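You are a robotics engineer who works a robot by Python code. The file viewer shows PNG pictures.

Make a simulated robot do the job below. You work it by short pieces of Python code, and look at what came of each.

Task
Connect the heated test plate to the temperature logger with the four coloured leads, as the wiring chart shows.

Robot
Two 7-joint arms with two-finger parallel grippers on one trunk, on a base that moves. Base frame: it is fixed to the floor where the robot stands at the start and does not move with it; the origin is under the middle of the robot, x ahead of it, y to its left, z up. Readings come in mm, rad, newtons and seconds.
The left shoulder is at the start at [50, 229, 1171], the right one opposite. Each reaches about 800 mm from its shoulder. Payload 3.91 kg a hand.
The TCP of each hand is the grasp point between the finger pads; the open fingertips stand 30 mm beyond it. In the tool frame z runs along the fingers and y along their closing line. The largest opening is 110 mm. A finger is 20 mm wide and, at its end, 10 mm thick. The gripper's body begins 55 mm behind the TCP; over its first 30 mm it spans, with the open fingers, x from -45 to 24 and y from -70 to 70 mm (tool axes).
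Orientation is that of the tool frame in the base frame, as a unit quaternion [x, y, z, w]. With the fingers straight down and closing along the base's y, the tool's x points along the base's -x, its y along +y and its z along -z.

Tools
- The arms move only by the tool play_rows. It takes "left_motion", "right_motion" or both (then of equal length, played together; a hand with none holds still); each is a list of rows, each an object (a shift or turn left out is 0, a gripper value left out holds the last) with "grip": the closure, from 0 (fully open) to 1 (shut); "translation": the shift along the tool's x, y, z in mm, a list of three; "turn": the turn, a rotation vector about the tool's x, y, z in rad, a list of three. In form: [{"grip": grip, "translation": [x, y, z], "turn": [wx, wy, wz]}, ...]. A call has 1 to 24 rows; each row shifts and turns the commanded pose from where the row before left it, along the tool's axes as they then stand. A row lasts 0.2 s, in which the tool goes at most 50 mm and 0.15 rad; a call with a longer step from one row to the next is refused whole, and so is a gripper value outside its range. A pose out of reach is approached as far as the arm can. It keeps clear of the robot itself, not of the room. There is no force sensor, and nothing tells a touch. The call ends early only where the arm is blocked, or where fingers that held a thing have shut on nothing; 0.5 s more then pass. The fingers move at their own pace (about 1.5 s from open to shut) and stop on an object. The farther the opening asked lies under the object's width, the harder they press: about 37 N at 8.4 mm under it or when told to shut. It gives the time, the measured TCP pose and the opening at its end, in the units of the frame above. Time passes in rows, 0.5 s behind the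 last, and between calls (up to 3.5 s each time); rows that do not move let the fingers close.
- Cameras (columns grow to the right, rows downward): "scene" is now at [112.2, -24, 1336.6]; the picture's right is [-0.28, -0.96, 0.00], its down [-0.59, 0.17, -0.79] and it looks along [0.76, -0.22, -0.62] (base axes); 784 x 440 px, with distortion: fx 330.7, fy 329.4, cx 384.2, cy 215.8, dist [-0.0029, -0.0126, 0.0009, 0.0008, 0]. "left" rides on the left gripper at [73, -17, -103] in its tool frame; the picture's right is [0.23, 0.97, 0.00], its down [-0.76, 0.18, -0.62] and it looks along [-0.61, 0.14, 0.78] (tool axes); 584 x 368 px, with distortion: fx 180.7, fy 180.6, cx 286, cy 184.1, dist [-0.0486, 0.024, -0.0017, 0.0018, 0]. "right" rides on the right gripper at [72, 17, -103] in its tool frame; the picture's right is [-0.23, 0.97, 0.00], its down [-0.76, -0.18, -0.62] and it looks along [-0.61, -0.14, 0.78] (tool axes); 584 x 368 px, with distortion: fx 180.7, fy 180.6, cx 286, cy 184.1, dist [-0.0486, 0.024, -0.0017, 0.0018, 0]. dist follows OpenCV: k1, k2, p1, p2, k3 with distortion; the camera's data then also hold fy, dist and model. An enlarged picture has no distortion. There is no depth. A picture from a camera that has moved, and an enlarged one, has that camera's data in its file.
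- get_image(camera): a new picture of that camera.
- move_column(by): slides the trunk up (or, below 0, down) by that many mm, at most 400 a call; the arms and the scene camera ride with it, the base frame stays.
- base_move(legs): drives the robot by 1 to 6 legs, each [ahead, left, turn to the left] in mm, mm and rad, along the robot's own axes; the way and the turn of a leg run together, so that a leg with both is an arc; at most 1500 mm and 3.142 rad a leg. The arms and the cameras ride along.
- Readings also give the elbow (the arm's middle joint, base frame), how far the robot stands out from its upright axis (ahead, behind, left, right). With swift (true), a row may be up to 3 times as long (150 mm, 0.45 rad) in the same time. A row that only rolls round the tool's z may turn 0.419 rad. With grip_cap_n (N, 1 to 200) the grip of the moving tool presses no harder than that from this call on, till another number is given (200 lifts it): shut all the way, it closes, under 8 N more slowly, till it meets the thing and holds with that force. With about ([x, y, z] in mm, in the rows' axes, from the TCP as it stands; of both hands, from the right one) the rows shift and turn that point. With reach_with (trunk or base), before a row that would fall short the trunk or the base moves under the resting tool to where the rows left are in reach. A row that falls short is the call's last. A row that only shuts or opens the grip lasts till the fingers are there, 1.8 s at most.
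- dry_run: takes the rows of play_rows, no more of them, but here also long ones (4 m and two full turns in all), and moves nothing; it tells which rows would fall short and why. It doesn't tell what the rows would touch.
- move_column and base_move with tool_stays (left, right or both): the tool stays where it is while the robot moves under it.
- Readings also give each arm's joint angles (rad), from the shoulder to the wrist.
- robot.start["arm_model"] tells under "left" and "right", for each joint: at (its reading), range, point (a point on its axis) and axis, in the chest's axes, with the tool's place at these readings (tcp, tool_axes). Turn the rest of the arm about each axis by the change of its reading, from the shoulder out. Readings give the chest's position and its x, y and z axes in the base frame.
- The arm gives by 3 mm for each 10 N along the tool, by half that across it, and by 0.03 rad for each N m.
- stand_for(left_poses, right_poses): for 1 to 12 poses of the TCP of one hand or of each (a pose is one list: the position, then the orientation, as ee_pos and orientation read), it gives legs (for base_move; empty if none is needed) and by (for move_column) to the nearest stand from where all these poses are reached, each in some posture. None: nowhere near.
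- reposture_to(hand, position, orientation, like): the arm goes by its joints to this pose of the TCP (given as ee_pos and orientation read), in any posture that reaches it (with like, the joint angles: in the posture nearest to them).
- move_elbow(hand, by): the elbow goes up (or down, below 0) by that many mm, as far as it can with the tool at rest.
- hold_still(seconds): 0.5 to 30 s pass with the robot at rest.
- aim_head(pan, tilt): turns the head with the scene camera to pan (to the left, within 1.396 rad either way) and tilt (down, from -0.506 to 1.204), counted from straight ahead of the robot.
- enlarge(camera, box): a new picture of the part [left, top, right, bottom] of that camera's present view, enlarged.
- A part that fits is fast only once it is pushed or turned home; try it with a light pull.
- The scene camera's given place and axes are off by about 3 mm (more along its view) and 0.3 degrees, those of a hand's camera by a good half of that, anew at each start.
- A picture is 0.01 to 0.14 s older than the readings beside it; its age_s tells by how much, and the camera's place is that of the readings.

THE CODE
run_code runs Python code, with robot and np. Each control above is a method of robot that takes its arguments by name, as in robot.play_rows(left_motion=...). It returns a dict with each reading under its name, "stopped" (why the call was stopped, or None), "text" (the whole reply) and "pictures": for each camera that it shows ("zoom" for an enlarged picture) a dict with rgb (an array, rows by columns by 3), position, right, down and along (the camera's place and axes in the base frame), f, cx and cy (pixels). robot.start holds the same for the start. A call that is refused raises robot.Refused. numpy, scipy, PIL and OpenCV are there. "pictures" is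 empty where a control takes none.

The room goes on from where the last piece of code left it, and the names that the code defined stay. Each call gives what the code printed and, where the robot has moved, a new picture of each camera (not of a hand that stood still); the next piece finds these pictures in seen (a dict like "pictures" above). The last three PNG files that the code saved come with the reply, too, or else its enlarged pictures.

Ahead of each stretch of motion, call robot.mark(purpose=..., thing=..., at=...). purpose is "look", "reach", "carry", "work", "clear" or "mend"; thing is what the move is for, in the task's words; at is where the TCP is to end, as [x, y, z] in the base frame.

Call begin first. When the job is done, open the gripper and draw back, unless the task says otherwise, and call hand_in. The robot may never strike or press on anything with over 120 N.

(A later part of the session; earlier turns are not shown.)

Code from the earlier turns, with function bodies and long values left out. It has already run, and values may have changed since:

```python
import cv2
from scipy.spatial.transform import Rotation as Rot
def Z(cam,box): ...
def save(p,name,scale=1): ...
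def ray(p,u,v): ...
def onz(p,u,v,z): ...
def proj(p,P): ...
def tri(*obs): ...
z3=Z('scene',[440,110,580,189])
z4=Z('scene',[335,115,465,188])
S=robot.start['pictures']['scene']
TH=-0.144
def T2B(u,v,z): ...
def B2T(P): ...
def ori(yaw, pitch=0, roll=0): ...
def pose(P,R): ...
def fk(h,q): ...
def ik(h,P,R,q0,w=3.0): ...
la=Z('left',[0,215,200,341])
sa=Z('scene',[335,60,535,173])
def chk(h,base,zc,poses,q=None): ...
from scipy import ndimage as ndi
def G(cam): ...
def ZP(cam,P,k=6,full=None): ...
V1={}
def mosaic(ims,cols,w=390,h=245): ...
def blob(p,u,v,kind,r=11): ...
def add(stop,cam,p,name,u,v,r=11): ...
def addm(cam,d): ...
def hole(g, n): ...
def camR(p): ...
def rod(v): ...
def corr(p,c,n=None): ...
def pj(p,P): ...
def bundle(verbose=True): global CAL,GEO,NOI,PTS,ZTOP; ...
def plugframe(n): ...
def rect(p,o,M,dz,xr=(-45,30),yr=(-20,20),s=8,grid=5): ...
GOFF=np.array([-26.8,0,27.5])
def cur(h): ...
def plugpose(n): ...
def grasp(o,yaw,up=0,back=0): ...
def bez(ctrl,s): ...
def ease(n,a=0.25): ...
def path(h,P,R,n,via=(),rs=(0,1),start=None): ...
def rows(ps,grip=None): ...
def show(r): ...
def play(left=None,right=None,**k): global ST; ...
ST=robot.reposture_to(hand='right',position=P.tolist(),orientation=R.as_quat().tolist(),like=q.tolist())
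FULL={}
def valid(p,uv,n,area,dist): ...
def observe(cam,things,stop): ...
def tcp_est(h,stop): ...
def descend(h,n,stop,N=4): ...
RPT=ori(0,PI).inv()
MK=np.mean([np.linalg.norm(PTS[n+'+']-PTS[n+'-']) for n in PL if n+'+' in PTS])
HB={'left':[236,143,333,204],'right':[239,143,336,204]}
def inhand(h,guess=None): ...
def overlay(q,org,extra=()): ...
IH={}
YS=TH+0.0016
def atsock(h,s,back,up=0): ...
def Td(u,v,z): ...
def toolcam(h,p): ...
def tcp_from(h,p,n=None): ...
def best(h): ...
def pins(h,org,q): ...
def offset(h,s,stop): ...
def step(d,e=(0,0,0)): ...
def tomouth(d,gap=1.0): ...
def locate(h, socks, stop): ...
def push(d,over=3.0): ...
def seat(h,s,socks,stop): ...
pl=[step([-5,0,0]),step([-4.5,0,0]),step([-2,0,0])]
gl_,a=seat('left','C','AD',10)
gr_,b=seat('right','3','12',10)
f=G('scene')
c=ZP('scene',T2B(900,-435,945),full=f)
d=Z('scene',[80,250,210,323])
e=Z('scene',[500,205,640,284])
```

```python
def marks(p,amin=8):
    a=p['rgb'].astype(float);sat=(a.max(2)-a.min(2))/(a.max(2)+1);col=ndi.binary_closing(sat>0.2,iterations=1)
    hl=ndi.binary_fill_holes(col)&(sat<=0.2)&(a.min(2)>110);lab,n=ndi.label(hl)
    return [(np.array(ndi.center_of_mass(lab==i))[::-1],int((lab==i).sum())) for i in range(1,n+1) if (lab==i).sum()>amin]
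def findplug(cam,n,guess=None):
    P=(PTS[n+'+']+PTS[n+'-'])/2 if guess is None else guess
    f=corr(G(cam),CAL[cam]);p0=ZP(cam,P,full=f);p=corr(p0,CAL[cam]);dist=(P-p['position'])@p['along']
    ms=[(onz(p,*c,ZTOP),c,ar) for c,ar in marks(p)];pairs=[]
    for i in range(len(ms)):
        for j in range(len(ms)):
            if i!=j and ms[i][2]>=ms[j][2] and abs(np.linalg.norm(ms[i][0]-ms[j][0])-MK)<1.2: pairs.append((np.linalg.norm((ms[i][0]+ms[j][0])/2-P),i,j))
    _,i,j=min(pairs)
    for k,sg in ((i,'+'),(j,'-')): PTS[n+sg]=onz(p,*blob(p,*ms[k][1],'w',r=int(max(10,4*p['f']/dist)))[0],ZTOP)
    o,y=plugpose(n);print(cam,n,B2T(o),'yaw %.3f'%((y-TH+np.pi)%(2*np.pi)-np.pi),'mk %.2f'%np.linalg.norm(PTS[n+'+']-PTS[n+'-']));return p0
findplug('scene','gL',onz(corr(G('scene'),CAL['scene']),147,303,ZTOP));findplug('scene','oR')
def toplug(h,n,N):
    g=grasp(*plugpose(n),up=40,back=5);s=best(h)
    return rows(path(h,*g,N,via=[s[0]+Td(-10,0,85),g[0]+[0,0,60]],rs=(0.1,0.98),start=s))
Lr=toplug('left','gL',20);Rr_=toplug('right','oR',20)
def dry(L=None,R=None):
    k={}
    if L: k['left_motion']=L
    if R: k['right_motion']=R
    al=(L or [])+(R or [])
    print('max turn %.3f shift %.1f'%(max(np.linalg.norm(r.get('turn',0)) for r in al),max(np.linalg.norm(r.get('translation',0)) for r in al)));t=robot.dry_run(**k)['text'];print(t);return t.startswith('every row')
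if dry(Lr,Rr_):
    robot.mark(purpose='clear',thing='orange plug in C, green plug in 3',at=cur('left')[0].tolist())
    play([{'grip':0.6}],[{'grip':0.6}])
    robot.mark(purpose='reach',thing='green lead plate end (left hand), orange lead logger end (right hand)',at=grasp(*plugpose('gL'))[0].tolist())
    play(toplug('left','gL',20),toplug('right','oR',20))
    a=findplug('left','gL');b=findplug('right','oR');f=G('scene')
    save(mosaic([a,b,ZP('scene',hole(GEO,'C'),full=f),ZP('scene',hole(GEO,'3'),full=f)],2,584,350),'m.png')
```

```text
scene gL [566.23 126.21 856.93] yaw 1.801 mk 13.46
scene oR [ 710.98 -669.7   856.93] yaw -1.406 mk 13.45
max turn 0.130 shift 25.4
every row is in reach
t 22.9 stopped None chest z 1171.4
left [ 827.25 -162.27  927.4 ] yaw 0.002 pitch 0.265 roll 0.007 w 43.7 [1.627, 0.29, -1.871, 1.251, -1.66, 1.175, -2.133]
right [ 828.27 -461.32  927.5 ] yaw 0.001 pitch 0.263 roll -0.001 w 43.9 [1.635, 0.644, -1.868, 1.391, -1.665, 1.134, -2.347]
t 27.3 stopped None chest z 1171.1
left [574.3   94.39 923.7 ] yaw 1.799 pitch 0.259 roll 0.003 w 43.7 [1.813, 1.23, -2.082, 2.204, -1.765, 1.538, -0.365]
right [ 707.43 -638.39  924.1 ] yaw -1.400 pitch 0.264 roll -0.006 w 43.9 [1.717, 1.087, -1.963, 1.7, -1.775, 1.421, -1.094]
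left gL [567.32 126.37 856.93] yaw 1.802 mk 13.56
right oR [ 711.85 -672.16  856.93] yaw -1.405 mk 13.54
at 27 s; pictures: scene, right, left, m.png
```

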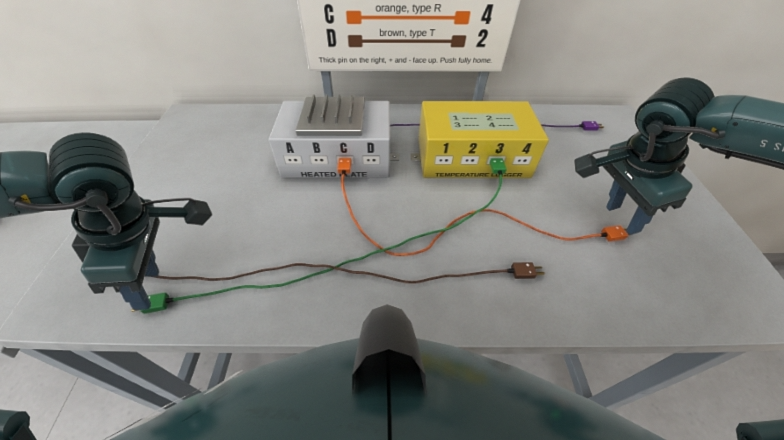

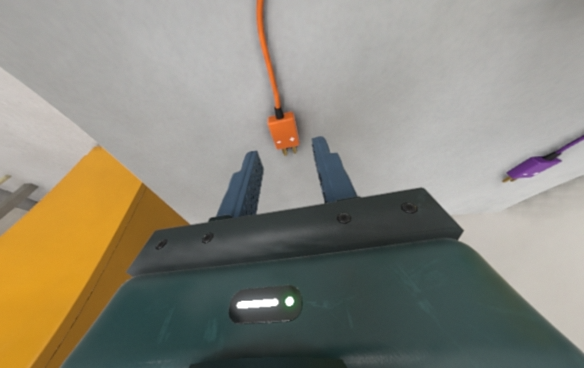

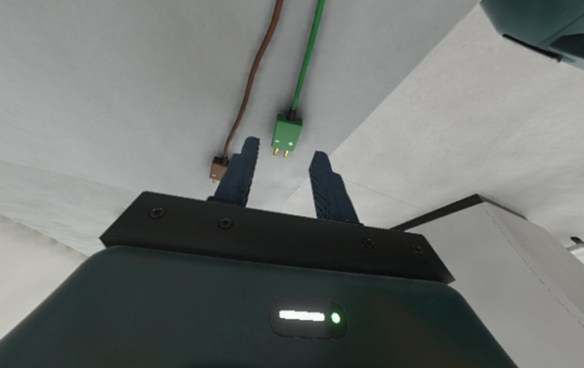

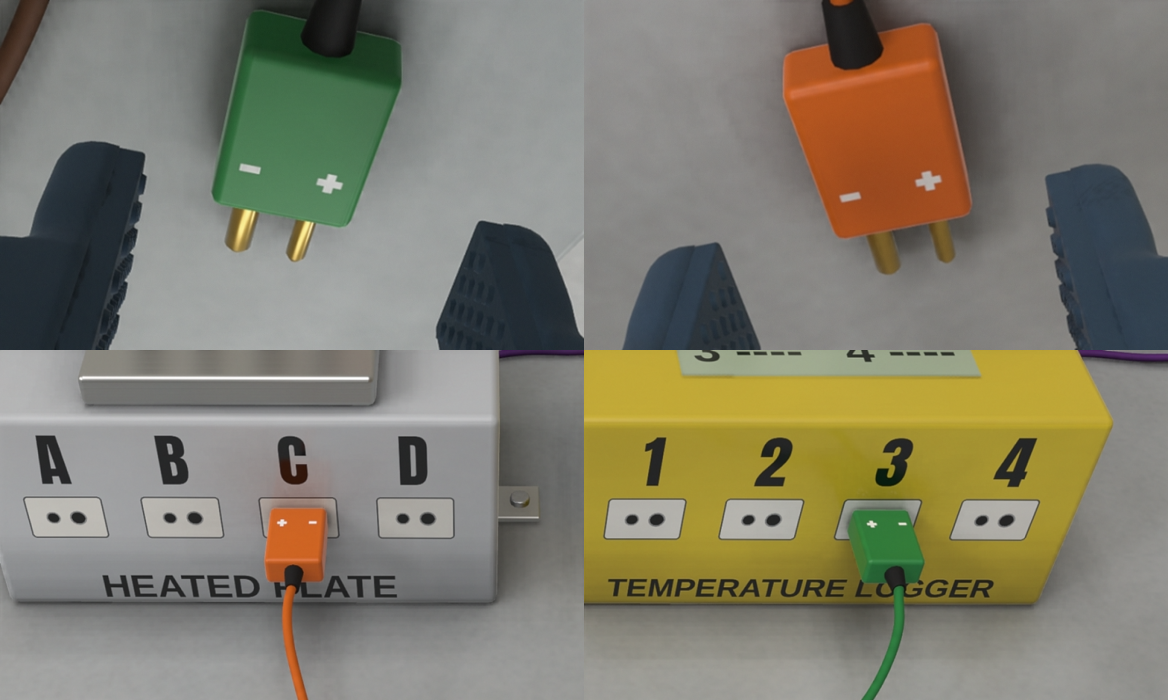

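```python
FULL[11,'right']=G('right');FULL[11,'left']=G('left')
def descend(h,n,N=4):
    f=G(h);o=corr(f,CAL[h])['position'];k=MK/np.linalg.norm(PTS[n+'+']-PTS[n+'-'])
    for s in '+-': PTS['_'+s]=o+(PTS[n+s]-o)*k
    g=grasp(*plugpose('_'));s=tcp_from(h,f);print(h,'descend',B2T(g[0]-s[0]))
    return rows(path(h,*g,N,start=s))+[{'grip':1.0}]
play(descend('left','gL'),descend('right','oR'))
for h in ('left','right'): IH[h],q=inhand(h)
assert all(22.5<ST[h+'_grip_width']<25 for h in ('left','right'))
tl=atsock('left','A',25);tr=atsock('right','4',25)
Lr=rows(path('left',*tl,18,via=[cur('left')[0]+[0,0,70],tl[0]+Td(-110,0,10)],rs=(0.04,0.97),start=best('left')))
Rr_=rows(path('right',*tr,18,via=[cur('right')[0]+[0,0,60],tr[0]+Td(-75,0,3)],rs=(0.06,0.88),start=best('right')))
if dry(Lr,Rr_):
    robot.mark(purpose='carry',thing='green lead to plate A, orange lead to logger 4',at=tl[0].tolist())
    play(Lr,Rr_)
    locate('left','ABD',12);locate('right','124',12)
    dl,el,a=offset('left','A',12);dr,er,b=offset('right','4',12)
    save(mosaic([a,b],2,584,368),'m.png')
```

```text
left descend [ -1.05   4.88 -38.62]
right descend [ -0.48  -5.16 -40.13]
t 29.2 stopped None chest z 1171.5
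left [574.27  99.44 886.3 ] yaw 1.803 pitch 0.264 roll -0.000 w 23.7 [1.765, 1.196, -2.169, 2.162, -1.845, 1.436, -0.335]
right [ 706.09 -643.74  884.4 ] yaw -1.406 pitch 0.264 roll -0.003 w 23.7 [1.655, 1.065, -2.016, 1.663, -1.808, 1.321, -1.066]
left TCP in plug frame [-26.35   0.36  28.54] skew [-0.007, -0.0, -0.008] [[327.0, 154.5], [233.0, 137.1]]
right TCP in plug frame [-28.5    0.12  28.46] skew [-0.001, -0.0, -0.002] [[344.3, 140.4], [252.3, 158.7]]
max turn 0.137 shift 21.8
every row is in reach
t 33.3 stopped None chest z 1171.3
left [801.17 -57.02 927.5 ] yaw 0.001 pitch 0.261 roll -0.001 w 23.7 [1.709, 0.597, -1.97, 1.503, -1.648, 1.096, -2.201]
right [ 805.87 -513.77  928.1 ] yaw -0.002 pitch 0.265 roll 0.001 w 23.7 [1.689, 0.801, -1.936, 1.506, -1.653, 1.096, -2.393]
left [('B', [2.7, -0.1]), ('D', [9.7, 1.0])]
  noise [-1.14  0.05  0.92 -0.34  0.01 -0.26] max res px 0.07008684211990612
right [('1', [-8.2, 0.7]), ('2', [-7.2, -0.1])]
  noise [ 0.23  0.92  0.27 -0.77 -0.01  0.9 ] max res px 0.17576015117322186
left TCP in plug frame [-26.41   0.27  28.66] skew [-0.011, -0.0, -0.012] [[327.6, 154.0], [233.6, 137.2]]
left pins xtip,dy,width [[14.8, 0.56, 2.9], [15.6, 0.68, 3.31]]
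left A hole - tip [11.92 -0.63  1.28] rot mrad [-1.86  0.9  -2.33]
right TCP in plug frame [-28.51   0.19  28.51] skew [0.001, -0.0, 0.001] [[343.8, 140.4], [251.7, 158.4]]
right pins xtip,dy,width [[15.3, 0.3, 3.16], [15.8, 0.15, 3.54]]
right 4 hole - tip [ 9.72 -0.07 -1.2 ] rot mrad [ 2.22 -4.24 -2.31]
at 33 s; pictures: scene, right, left, m.png
```

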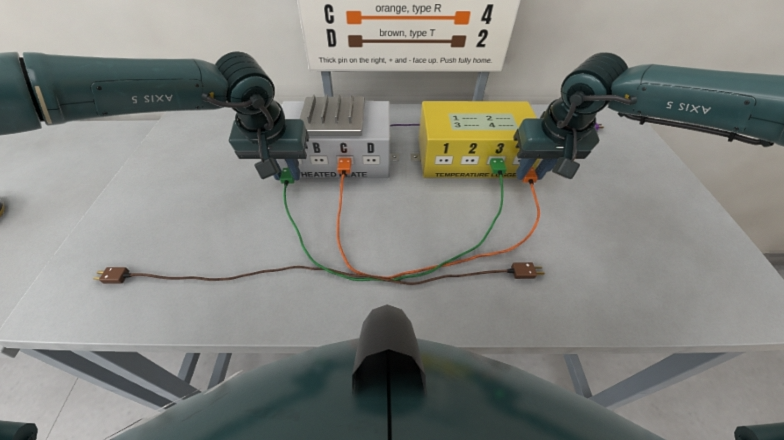

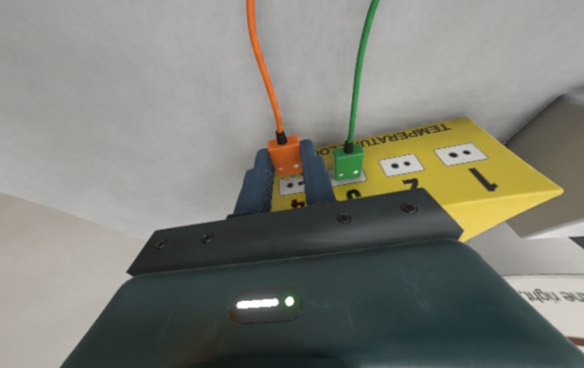

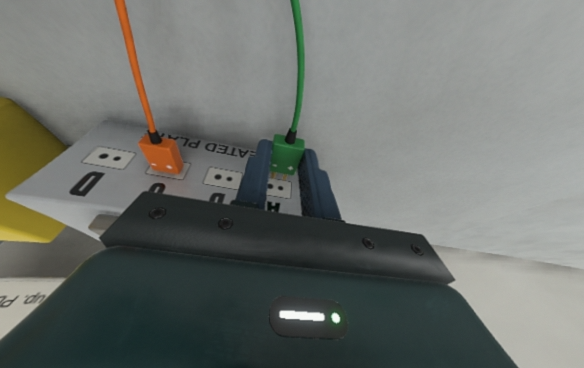

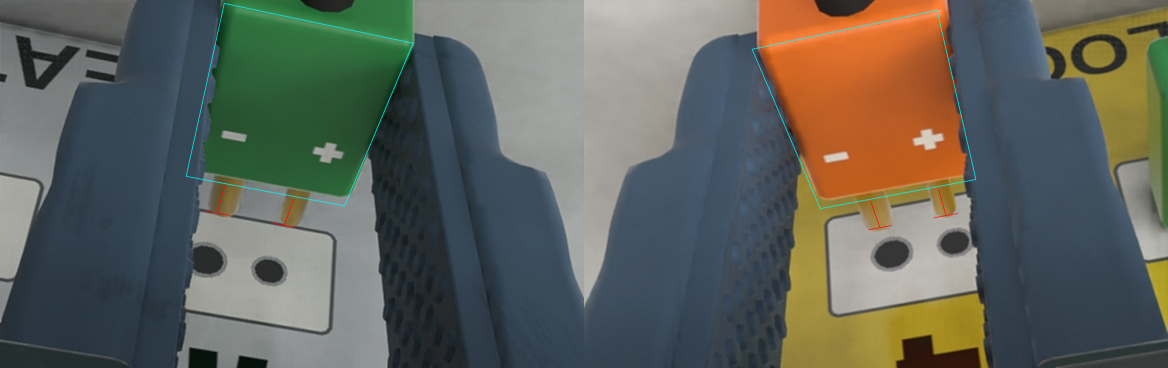

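```python
PDY={}
def offset2(h,s,stop,dy):
    IH[h],q=inhand(h)
    P,R=tcp_from(h,FULL[stop,h],NOI[stop,h]);tip=P+R.apply(IH[h]+RPT.apply([15.2,dy,0]))
    d=Rot.from_euler('z',YS).inv().apply(hole(GEO,s)-tip);print(h,s,'hole - tip',d);return d,q['rgb']
robot.mark(purpose='work',thing='push green plug into plate A and orange plug into logger 4',at=atsock('left','A',0)[0].tolist())
play(tomouth(dl),tomouth(dr))
locate('left','BD',13);locate('right','12',13)
dl,a=offset2('left','A',13,0.62);dr,b=offset2('right','4',13,0.22);ims=[a,b]
if max(np.abs(dl[1:]).max(),np.abs(dr[1:]).max())<1.1:
    play(push(dl*[1,.8,.6],8),push(dr*[1,.8,.6],8))
    gl_,a=seat('left','A','BD',14);gr_,b=seat('right','4','12',14);ims+=[a,b]
save(mosaic(ims,2,584,368),'m.png')
```

```text
t 34.0 stopped None chest z 1171.3
left [814.85 -57.26 929.  ] yaw 0.001 pitch 0.260 roll -0.002 w 23.7 [1.7, 0.571, -1.958, 1.44, -1.627, 1.103, -2.241]
right [ 813.45 -513.79  927.5 ] yaw -0.004 pitch 0.265 roll 0.002 w 23.7 [1.677, 0.778, -1.929, 1.461, -1.641, 1.093, -2.416]
left [('B', [-8.0, -5.3]), ('D', [-18.5, -6.8])]
  noise [ 1.85  0.76 -0.6   0.83 -0.18 -0.15] max res px 0.48650617612179303
right [('1', [-9.5, -7.9]), ('2', [-6.4, -7.8])]
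  noise [ 0.1   0.15  1.56  0.31 -0.37  0.16] max res px 0.07654297213957761
left TCP in plug frame [-26.41   0.27  28.67] skew [-0.011, -0.0, -0.012] [[327.6, 154.0], [233.6, 137.2]]
left A hole - tip [-0.07 -0.28 -0.57]
right TCP in plug frame [-28.5    0.19  28.5 ] skew [0.001, -0.0, 0.001] [[343.8, 140.4], [251.7, 158.4]]
right 4 hole - tip [1.02 0.47 0.1 ]
t 35.5 stopped None chest z 1171.0
left [830.52 -58.02 931.3 ] yaw -0.001 pitch 0.245 roll 0.002 w 23.7 [1.676, 0.52, -1.939, 1.321, -1.585, 1.119, -2.318]
right [ 831.72 -512.96  929.2 ] yaw -0.003 pitch 0.254 roll -0.001 w 23.7 [1.655, 0.719, -1.909, 1.34, -1.599, 1.107, -2.485]
left [('B', [-5.5, 1.9]), ('D', [-7.6, 2.0])]
  noise [-0.06  0.65 -0.43  0.4   0.08  0.13] max res px 0.1248346882749729
left TCP in plug frame [-26.36   0.27  28.63] skew [-0.011, -0.0, -0.012] [[327.7, 153.9], [233.6, 137.1]]
left A GAP face [-0.31  0.21 -0.52] rot mrad [ 1.63 16.03 -1.97]
right [('1', [-1.4, 6.6]), ('2', [-2.5, 6.2])]
  noise [ 0.02  0.75 -0.91 -0.36  0.26  0.24] max res px 0.13313602418136838
right TCP in plug frame [-28.64   0.2   28.65] skew [-0.0, -0.0, -0.0] [[343.8, 140.3], [251.8, 158.4]]
right 4 GAP face [-0.84 -0.29 -0.07] rot mrad [-0.43  7.81 -1.82]
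at 36 s; pictures: scene, right, left, m.png
```

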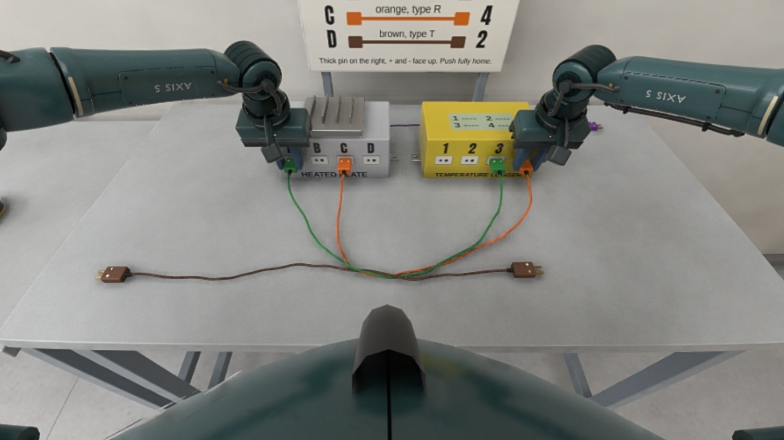

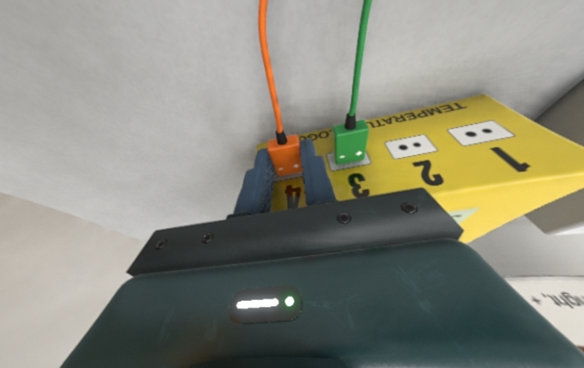

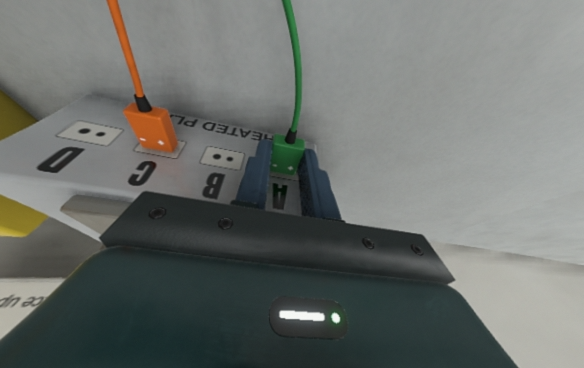

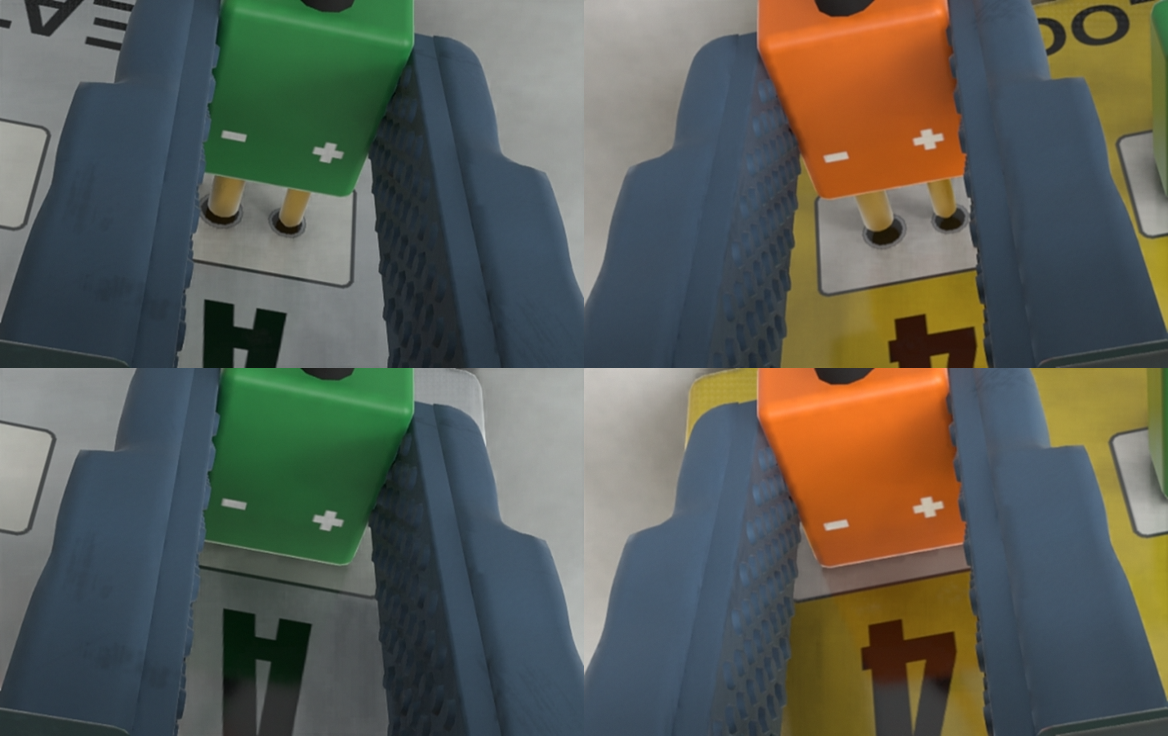

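```python
robot.mark(purpose='work',thing='light pull on the green and orange plugs',at=cur('left')[0].tolist())
pl=[step([-4,0,0]),step([-3.5,0,0]),step([-2,0,0])]
play(pl,pl)
gl_,a=seat('left','A','BD',15);gr_,b=seat('right','4','12',15)
findplug('scene','bL');findplug('scene','bR')
if gl_[0]<0.2 and gr_[0]<-0.2 and dry(toplug('left','bL',19),toplug('right','bR',19)):
    robot.mark(purpose='clear',thing='green plug in A, orange plug in 4',at=cur('left')[0].tolist())
    play([{'grip':0.6}],[{'grip':0.6}])
    robot.mark(purpose='reach',thing='brown lead, both plugs',at=grasp(*plugpose('bL'))[0].tolist())
    play(toplug('left','bL',19),toplug('right','bR',19))
    a=findplug('left','bL');b=findplug('right','bR');f=G('scene')
    save(mosaic([a,b,Z('scene',[320,235,450,308]),ZP('scene',T2B(870,-435,925),full=f)],2,584,350),'m.png')
```

```text
t 36.3 stopped None chest z 1172.0
left [829.16 -58.42 930.1 ] yaw 0.001 pitch 0.261 roll -0.001 w 23.7 [1.682, 0.539, -1.943, 1.363, -1.611, 1.103, -2.286]
right [ 830.63 -513.82  927.3 ] yaw -0.002 pitch 0.269 roll 0.002 w 23.7 [1.662, 0.738, -1.913, 1.379, -1.623, 1.093, -2.459]
left [('B', [-9.8, -3.5])]
  noise [ 0.24  1.4   0.24  0.21 -0.11  0.22] max res px 0.08395706793669433
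left TCP in plug frame [-26.43   0.27  28.69] skew [-0.011, -0.0, -0.012] [[327.6, 154.0], [233.6, 137.1]]
left A GAP face [-0.57  0.27 -0.15] rot mrad [-1.17 -2.5  -0.74]
right [('1', [14.0, -2.7]), ('2', [10.4, -2.0])]
  noise [ 0.42 -0.94 -0.51 -0.24  0.04 -0.41] max res px 0.06873469057381953
right TCP in plug frame [-28.6    0.19  28.62] skew [-0.001, -0.0, -0.001] [[343.9, 140.2], [251.9, 158.4]]
right 4 GAP face [-0.96 -0.41  0.23] rot mrad [ 1.81 -9.1  -1.98]
scene bL [617.89 216.1  856.93] yaw 1.588 mk 13.42
scene bR [ 630.33 -485.34  856.93] yaw -1.545 mk 13.46
max turn 0.120 shift 24.1
every row is in reach
t 37.1 stopped None chest z 1170.8
left [829.09 -58.63 929.6 ] yaw 0.001 pitch 0.263 roll -0.001 w 43.8 [1.681, 0.541, -1.944, 1.368, -1.614, 1.1, -2.281]
right [ 828.18 -512.96  928.3 ] yaw -0.004 pitch 0.261 roll 0.001 w 43.7 [1.662, 0.74, -1.913, 1.384, -1.62, 1.098, -2.459]
t 41.4 stopped None chest z 1170.3
left [619.19 184.77 925.4 ] yaw 1.589 pitch 0.258 roll 0.002 w 43.8 [1.871, 1.347, -2.119, 1.974, -1.819, 1.47, -0.906]
right [ 629.74 -453.83  922.5 ] yaw -1.539 pitch 0.261 roll 0.006 w 43.7 [1.747, 0.757, -2.0, 2.049, -1.686, 1.487, -0.312]
left bL [617.91 215.6  856.93] yaw 1.591 mk 13.46
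right bR [ 629.99 -487.22  856.93] yaw -1.546 mk 13.51
at 41 s; pictures: scene, right, left, m.png
```

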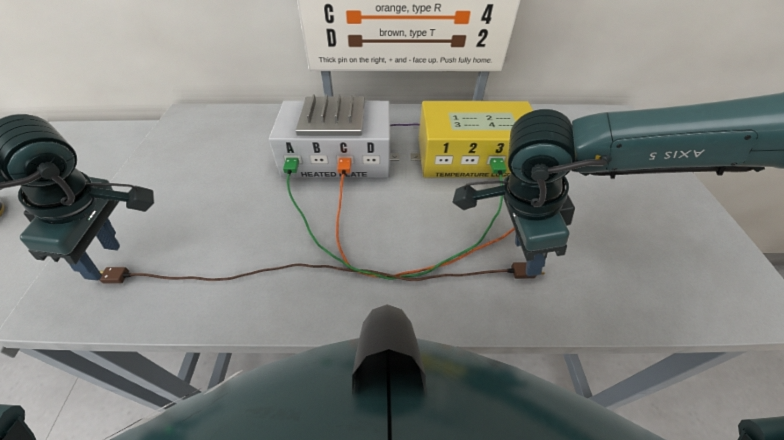

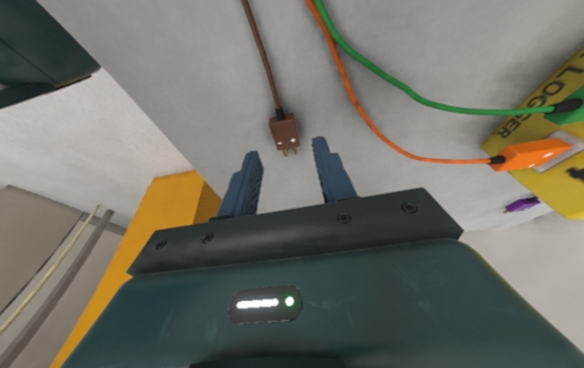

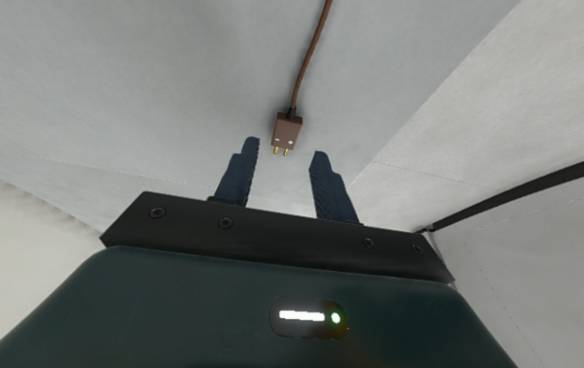

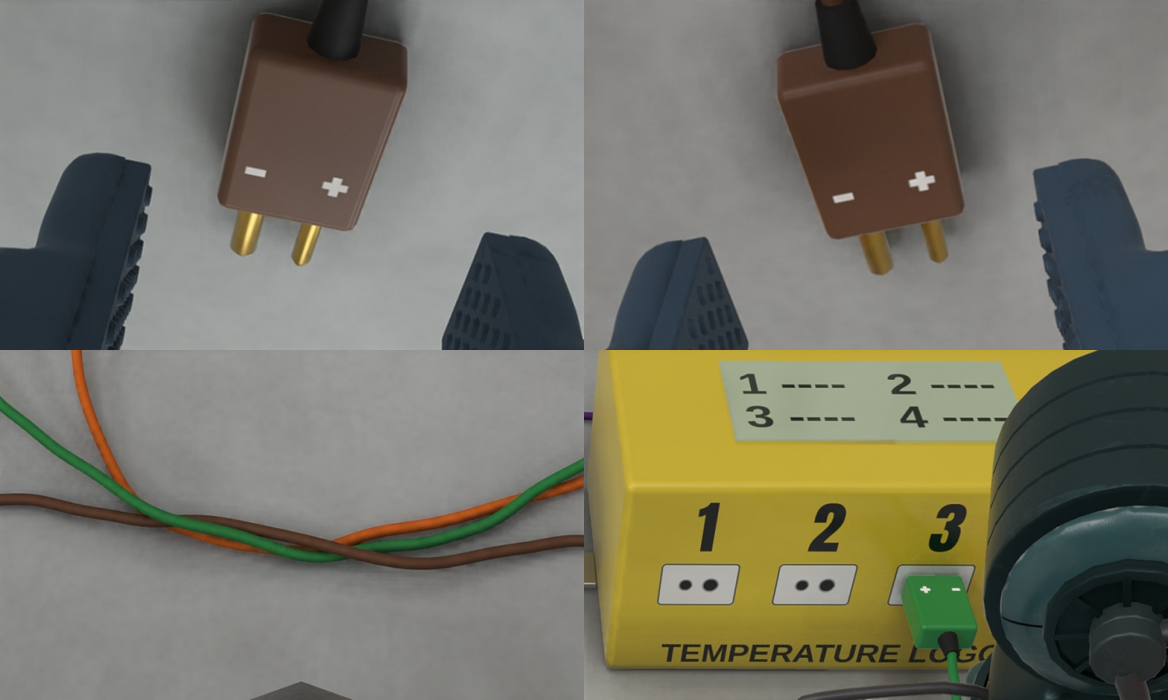

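```python
FULL[16,'right']=G('right');FULL[16,'left']=G('left')
play(descend('left','bL'),descend('right','bR'))
for h in ('left','right'): IH[h],q=inhand(h)
assert all(22.5<ST[h+'_grip_width']<25 for h in ('left','right'))
tl=atsock('left','D',25);tr=atsock('right','2',25)
Lr=rows(path('left',*tl,19,via=[cur('left')[0]+[0,0,90],tl[0]+Td(-160,0,30)],rs=(0.1,0.95),start=best('left')))
Rr_=rows(path('right',*tr,19,via=[cur('right')[0]+[0,0,70],tr[0]+Td(-110,0,10)],rs=(0.04,0.85),start=best('right')))
if dry(Lr,Rr_):
    robot.mark(purpose='carry',thing='brown lead to plate D and logger 2',at=tl[0].tolist())
    play(Lr,Rr_)
    locate('left','BD1',17);locate('right','12D',17)
    dl,el,a=offset('left','D',17);dr,er,b=offset('right','2',17)
    save(mosaic([a,b],2,584,368),'m.png')
```

```text
left descend [  0.51   4.25 -39.76]
right descend [  0.24  -5.28 -38.78]
t 43.4 stopped None chest z 1170.3
left [618.02 189.35 886.2 ] yaw 1.587 pitch 0.264 roll 0.003 w 24.1 [1.777, 1.319, -2.147, 1.93, -1.874, 1.365, -0.881]
right [ 630.56 -460.18  885.2 ] yaw -1.548 pitch 0.262 roll -0.004 w 23.7 [1.665, 0.749, -2.037, 2.007, -1.763, 1.429, -0.304]
Traceback (most recent call last):
  File "code30", line 3, in <module>
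    for h in ('left','right'): IH[h],q=inhand(h)
                                       ~~~~~~^^^
  File "code18", line 10, in inhand
    uv=[blob(p,*min(cs,key=lambda c:np.linalg.norm(c-x)),'w',r=24)[0] for x in g]
                ~~~^^^^^^^^^^^^^^^^^^^^^^^^^^^^^^^^^^^^^
ValueError: min() iterable argument is empty
at 43 s; pictures: scene, right, left, 265_zoom.png
```

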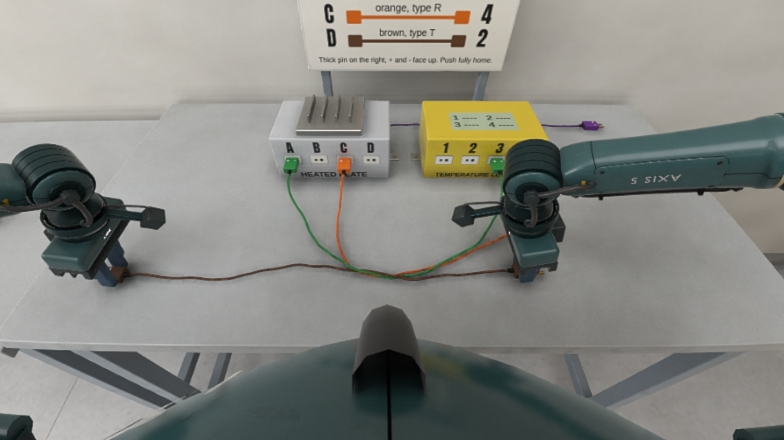

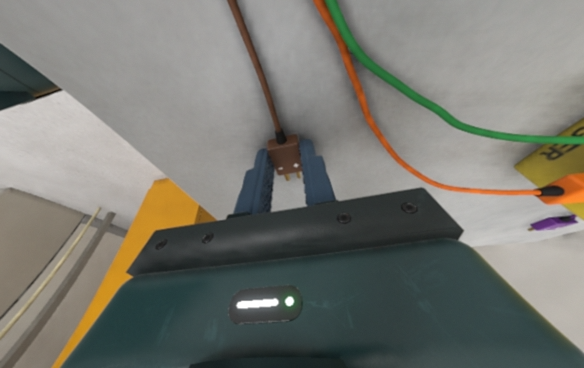

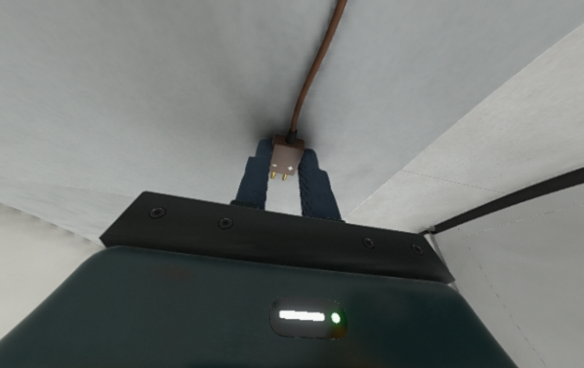

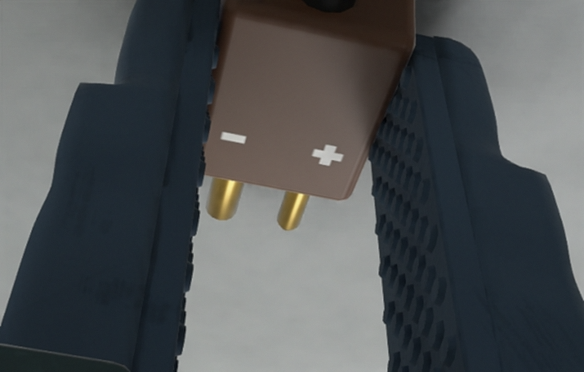

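```python
def marks(p,amin=8,k=31):
    g=cv2.GaussianBlur(p['rgb'].min(2),(0,0),0.7);th=cv2.morphologyEx(g,cv2.MORPH_TOPHAT,cv2.getStructuringElement(cv2.MORPH_ELLIPSE,(k,k)))
    lab,n=ndi.label((th>45)&(g>120))
    return [(np.array(ndi.center_of_mass(lab==i))[::-1],int((lab==i).sum())) for i in range(1,n+1) if (lab==i).sum()>amin]
def inhand(h,guess=None):
    p=Z(h,HB[h]);q=toolcam(h,p);o0=RPT.apply(-GOFF)
    g=pj(q,o0+RPT.apply([[-11,MK/2,6.4],[-11,-MK/2,6.4]])) if guess is None else np.array(guess,float)
    cs=[c for c,_ in marks(p,60)]
    uv=[blob(p,*min(cs,key=lambda c:np.linalg.norm(c-x)),'w',r=24)[0] for x in g]
    (o,d1),(_,d2)=ray(q,*uv[0]),ray(q,*uv[1]);y=RPT.apply([0,1,0])
    t=np.linalg.lstsq(np.stack([d1,-d2],1),y*MK,rcond=None)[0]
    m=o+(d1*t[0]+d2*t[1])/2;res=(d1*t[0]-d2*t[1]-y*MK)/MK
    org=m+RPT.apply([11,0,-6.4])
    print(h,'TCP in plug frame',RPT.inv().apply(-org),'skew',RPT.inv().apply(res).round(3).tolist(),np.round(uv,1).tolist())
    return org,q
for h in ('left','right'):
    IH[h],q=inhand(h);assert np.linalg.norm(RPT.inv().apply(-IH[h])-GOFF)<4
tl=atsock('left','D',25);tr=atsock('right','2',25)
Lr=rows(path('left',*tl,19,via=[cur('left')[0]+[0,0,90],tl[0]+Td(-160,0,30)],rs=(0.1,0.95),start=best('left')))
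Rr_=rows(path('right',*tr,19,via=[cur('right')[0]+[0,0,70],tr[0]+Td(-110,0,10)],rs=(0.04,0.85),start=best('right')))
if dry(Lr,Rr_):
    robot.mark(purpose='carry',thing='brown lead to plate D and logger 2',at=tl[0].tolist())
    play(Lr,Rr_)
    locate('left','BD1',17);locate('right','12D',17)
    dl,el,a=offset('left','D',17);dr,er,b=offset('right','2',17)
    save(mosaic([a,b],2,584,368),'m.png')
```

```text
left TCP in plug frame [-26.21   0.36  28.38] skew [-0.006, -0.0, -0.007] [[327.2, 154.8], [233.1, 137.3]]
right TCP in plug frame [-27.57   0.09  28.2 ] skew [-0.005, -0.0, -0.006] [[343.5, 137.1], [251.0, 156.1]]
max turn 0.128 shift 33.4
every row is in reach
t 47.7 stopped None chest z 1170.8
left [ 807.   -215.63  929.7 ] yaw 0.008 pitch 0.256 roll -0.007 w 24.1 [1.623, 0.195, -1.852, 1.265, -1.672, 1.203, -2.021]
right [ 806.   -408.77  927.  ] yaw -0.002 pitch 0.261 roll 0.003 w 23.7 [1.677, 0.567, -1.925, 1.485, -1.674, 1.124, -2.173]
left [('B', [0.5, -1.0]), ('1', [-3.8, -5.1])]
  noise [ 0.7   0.15  0.01 -1.31  0.02  1.27] max res px 0.08662444307961437
right [('1', [-6.0, -1.5])]
  noise [ 0.37  0.8   0.32  0.14 -0.17  0.21] max res px 0.06890609119798796
left TCP in plug frame [-26.15   0.29  28.37] skew [-0.01, -0.0, -0.011] [[327.8, 154.4], [233.6, 137.4]]
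left pins xtip,dy,width [[15.1, 0.5, 2.86], [15.8, 0.58, 3.38]]
left D hole - tip [ 8.14  0.2  -0.09] rot mrad [-6.67  2.51  4.33]
right TCP in plug frame [-27.23   0.11  27.96] skew [-0.002, -0.0, -0.002] [[343.1, 137.0], [250.3, 155.6]]
right pins xtip,dy,width [[15.4, 0.41, 3.14], [15.9, 0.19, 3.55]]
right 2 hole - tip [10.54  0.2   0.5 ] rot mrad [ 4.7   2.62 -1.87]
at 48 s; pictures: scene, right, left, m.png
```

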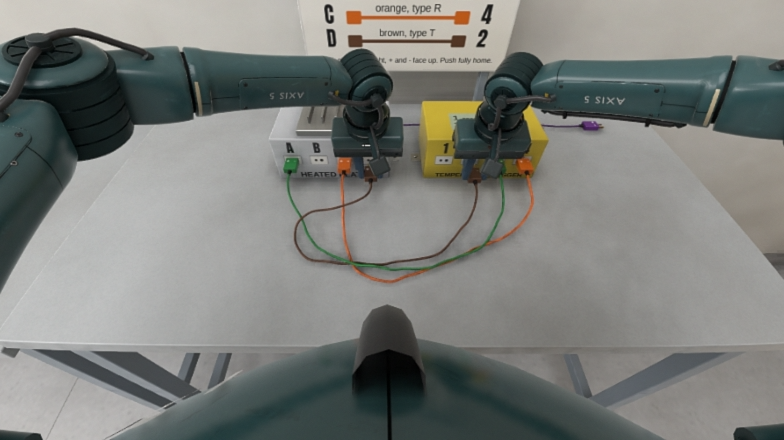

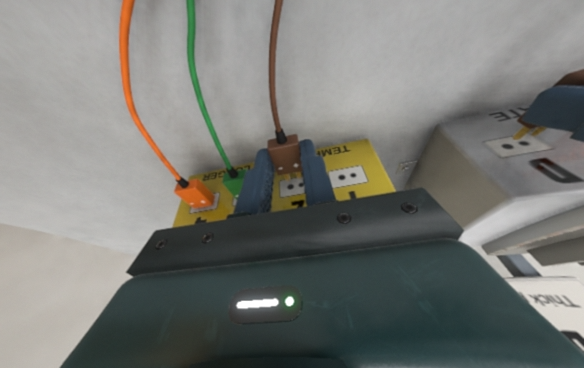

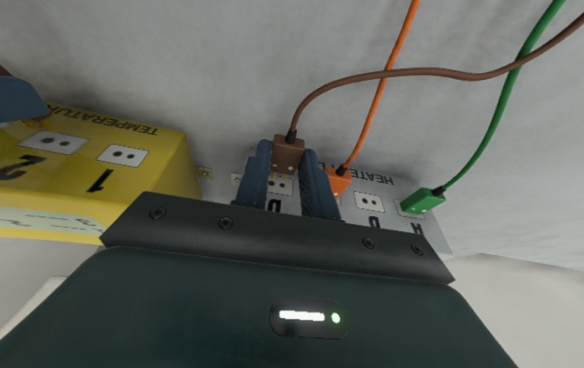

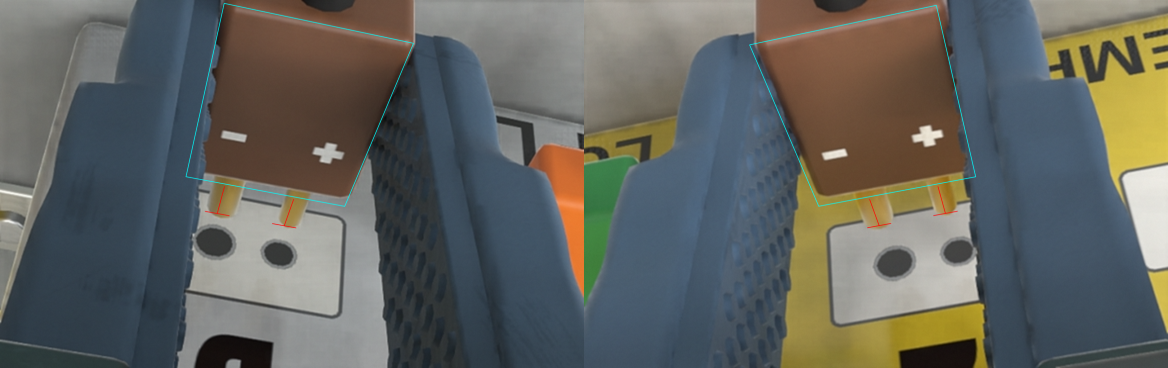

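```python
robot.mark(purpose='work',thing='push brown plugs into plate D and logger 2',at=atsock('left','D',0)[0].tolist())
play(tomouth(dl,1.5),tomouth(dr,1.5))
locate('left','B1',18);locate('right','1',18)
dl,a=offset2('left','D',18,0.54);dr,b=offset2('right','2',18,0.3);ims=[a,b]
if max(np.abs(dl[1:]).max(),np.abs(dr[1:]).max())<1.1:
    play(push(dl*[1,.8,.6],8),push(dr*[1,.8,.6],8))
    gl_,a=seat('left','D','B1',19);gr_,b=seat('right','2','1',19);ims+=[a,b]
save(mosaic(ims,2,584,368),'m.png')
```

```text
t 48.4 stopped None chest z 1170.8
left [ 815.15 -213.33  930.1 ] yaw 0.008 pitch 0.256 roll -0.007 w 24.1 [1.618, 0.187, -1.848, 1.229, -1.667, 1.203, -2.047]
right [ 816.18 -408.6   927.9 ] yaw 0.000 pitch 0.261 roll 0.003 w 23.7 [1.67, 0.548, -1.916, 1.435, -1.656, 1.127, -2.206]
left [('B', [-8.0, -0.2]), ('1', [-0.6, 0.8])]
  noise [-0.83  0.88  0.52 -0.21  0.07  0.39] max res px 0.06584214000017141
right [('1', [-5.4, 9.2])]
  noise [-0.92  1.03 -0.67  0.14  0.36  0.31] max res px 0.060624146956683944
left TCP in plug frame [-26.08   0.3   28.31] skew [-0.01, -0.0, -0.011] [[327.8, 154.4], [233.5, 137.4]]
left D hole - tip [ 1.15 -1.04 -0.25]
right TCP in plug frame [-27.22   0.1   27.95] skew [-0.002, -0.0, -0.002] [[343.1, 137.0], [250.3, 155.6]]
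right 2 hole - tip [ 0.49 -0.16 -0.32]
t 49.8 stopped None chest z 1171.6
left [ 829.32 -214.91  929.2 ] yaw 0.003 pitch 0.251 roll -0.004 w 24.1 [1.597, 0.14, -1.834, 1.1, -1.637, 1.21, -2.14]
right [ 831.9  -409.66  928.7 ] yaw -0.003 pitch 0.245 roll -0.000 w 23.7 [1.649, 0.499, -1.899, 1.318, -1.618, 1.141, -2.285]
left [('B', [-0.2, -0.3])]
  noise [-0.12 -0.1   0.15  0.04 -0.02  0.05] max res px 0.0896230703399965
left TCP in plug frame [-26.07   0.3   28.3 ] skew [-0.01, -0.0, -0.011] [[327.9, 154.4], [233.6, 137.4]]
left D GAP face [-0.38 -0.24 -0.3 ] rot mrad [-2.61  9.9   0.04]
right [('1', [-5.8, -2.4])]
  noise [ 0.28  0.64  0.44  0.23 -0.18  0.06] max res px 0.09901953051729606
right TCP in plug frame [-27.21   0.1   27.96] skew [-0.003, -0.0, -0.003] [[343.1, 136.9], [250.3, 155.6]]
right 2 GAP face [-0.43 -0.28 -0.39] rot mrad [-0.43 16.24 -1.55]
at 50 s; pictures: scene, right, left, m.png
```

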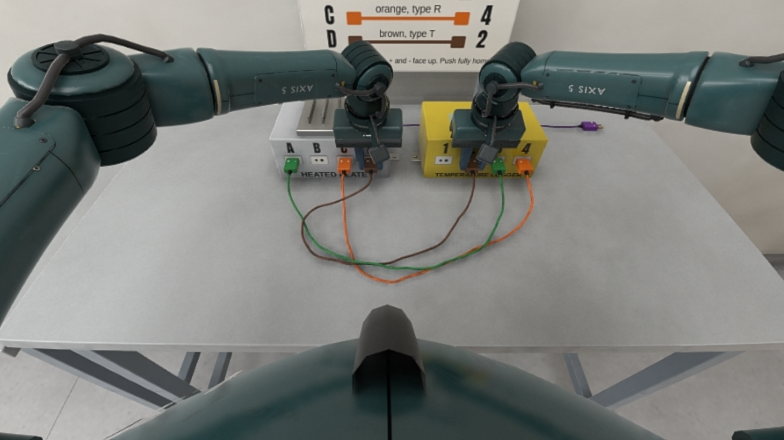

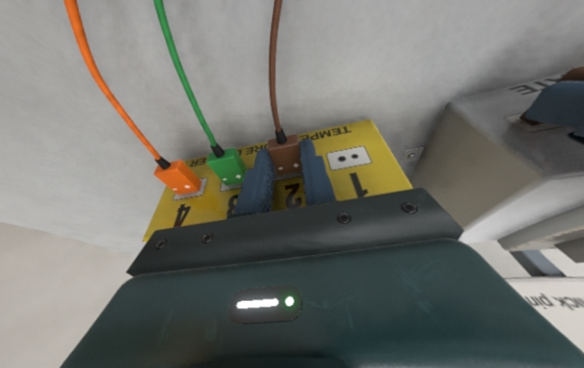

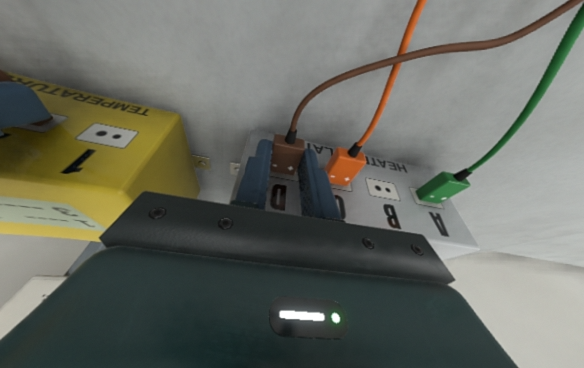

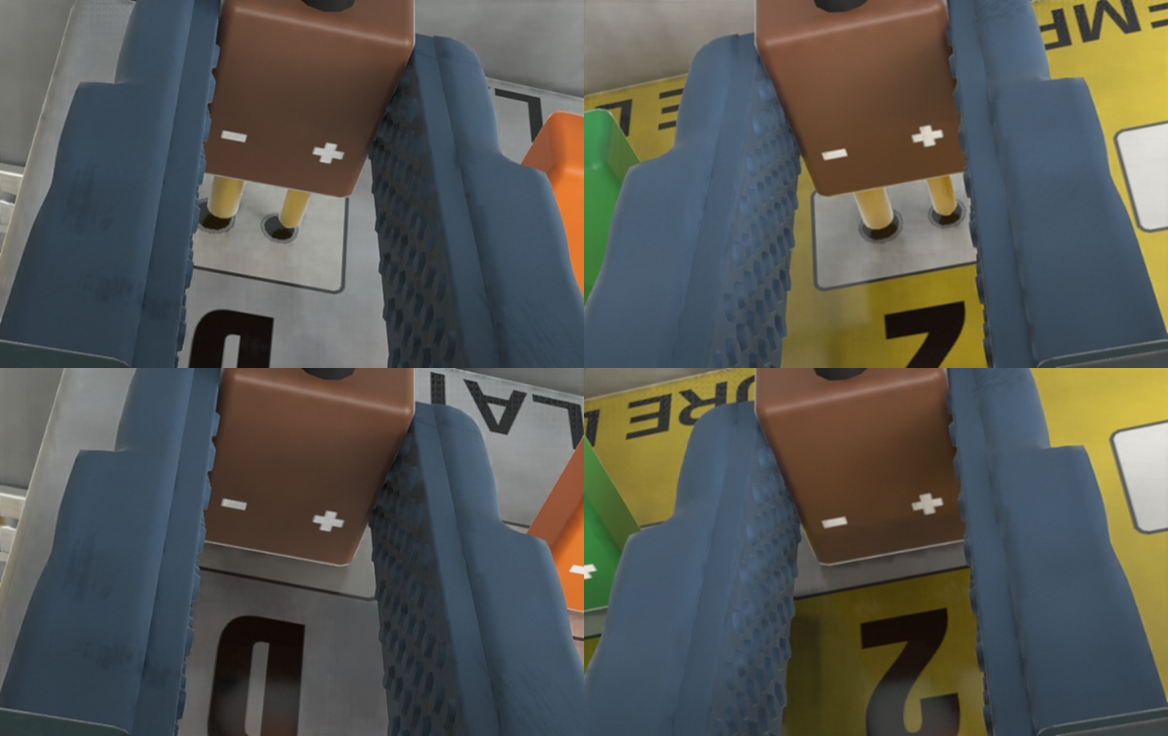

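```python
robot.mark(purpose='work',thing='light pull on the brown plugs',at=cur('left')[0].tolist())
play(pl,pl)
gl_,a=seat('left','D','B1',20);gr_,b=seat('right','2','1',20)
F={k:corr(FULL[k,'right'],CAL['right']) for k in (2,3,11,16)}
for ob in ([(F[3],39,147),(F[11],98,147),(F[16],192,170)],[(F[11],98,147),(F[16],192,170)],[(F[3],39,147),(F[11],98,147)],[(F[2],80,66),(F[16],192,170)]):
    X,e=tri(*ob);print(B2T(X),e)
for k,uv in ((2,(80,66)),(2,(92,188)),(2,(0,255)),(2,(0,85)),(2,(0,37)),(16,(192,170)),(16,(155,176))): print(k,uv,B2T(onz(F[k],*uv,0)),B2T(ray(F[k],*uv)[1]))
sc=corr(G('scene'),CAL['scene']);s1=corr(V1['scene','full'],CAL['scene']);s0=corr(S,CAL['scene'])
X,e=tri((corr(sa,CAL['scene']),643,170),(corr(la,CAL['left']),162,93),(s1,502,70.5));print('chart br',B2T(X),e)
X,e=tri((corr(sa,CAL['scene']),609,175),(s1,489,72));print('post',B2T(X),e)
X,e=tri((corr(z3,CAL['scene']),466,66),(s1,529,102));print('logger top back r',B2T(X),e)
X,e=tri((corr(z3,CAL['scene']),598,178),(s1,549,139));print('logger top front r',B2T(X),e)
X,e=tri((corr(z4,CAL['scene']),406,43),(s1,353,95));print('fin',B2T(X),e)
for uv in ((633,104),(173,102),(784,316),(560,125),(405,125),(778,253)): print(uv,B2T(onz(s1,*uv,852)))
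findplug('scene','pR',T2B(1046,-752,ZTOP))
save(mosaic([FULL[k,'right'] for k in (2,3,11,16)]+[V1['right','full']],2,584,368),'m.png')
```

```text
t 50.6 stopped None chest z 1170.8
left [ 828.93 -214.97  928.7 ] yaw 0.003 pitch 0.264 roll -0.004 w 24.1 [1.606, 0.154, -1.84, 1.141, -1.658, 1.199, -2.105]
right [ 830.89 -409.7   928.3 ] yaw -0.002 pitch 0.265 roll 0.003 w 23.7 [1.656, 0.518, -1.904, 1.361, -1.646, 1.124, -2.248]
left [('B', [-2.5, -3.8])]
  noise [ 0.38  0.54  0.4   0.14 -0.18 -0.01] max res px 0.14025573575725048
left TCP in plug frame [-26.08   0.3   28.31] skew [-0.01, -0.0, -0.011] [[327.8, 154.4], [233.5, 137.4]]
left D GAP face [ 0.33  0.51 -0.92] rot mrad [-2.76 -4.62  2.22]
right [('1', [0.8, -0.1])]
  noise [-0.11 -0.12  0.04  0.04  0.   -0.07] max res px 0.05986067464198186
right TCP in plug frame [-27.16   0.09  27.91] skew [-0.003, -0.0, -0.003] [[343.2, 137.0], [250.4, 155.6]]
right 2 GAP face [-0.58 -0.35 -0.06] rot mrad [ 3.22 -5.54 -2.1 ]
[ 308.64 -713.89  682.24] [44.4, 61.2, 46.1]
[ 236.95 -797.47  595.72] [46.6, 46.6]
[ -228.6  -1061.29   313.82] [32.7, 32.7]
[ 101.44 -976.74  380.42] [39.1, 39.1]
2 (80, 66) [ -116.69 -1297.87     0.  ] [-0.44 -0.53 -0.72]
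2 (92, 188) [ -102.94 -2511.28     0.  ] [-0.28 -0.83 -0.47]
2 (0, 255) [-1037.16 -4881.03     0.  ] [-0.34 -0.91 -0.24]
2 (0, 85) [ -434.81 -1683.81     0.  ] [-0.52 -0.63 -0.59]
2 (0, 37) [ -361.15 -1372.65     0.  ] [-0.54 -0.53 -0.66]
16 (192, 170) [ -246.8  -1287.24     0.  ] [-0.54 -0.57 -0.62]
16 (155, 176) [ -580.45 -1274.23     0.  ] [-0.67 -0.5  -0.55]
chart br [1076.31 -502.35  979.37] [1.2, 0.8, 0.5]
post [1080.14 -475.39  974.57] [0.5, 0.5]
logger top back r [1001.82 -552.6   945.96] [1.1, 1.1]
logger top front r [ 866.3  -552.82  945.54] [0.1, 0.1]
fin [ 969.97 -175.26  978.03] [0.6, 0.6]
(633, 104) [1159.46 -912.74  852.  ]
(173, 102) [1162.09  336.85  852.  ]
(784, 316) [ 550.29 -855.85  852.  ]
(560, 125) [1055.58 -676.85  852.  ]
(405, 125) [1052.47 -290.53  852.  ]
(778, 253) [ 668.41 -937.5   852.  ]
scene pR [1046.24 -762.7   856.93] yaw -1.567 mk 13.47
at 51 s; pictures: scene, m.png
```

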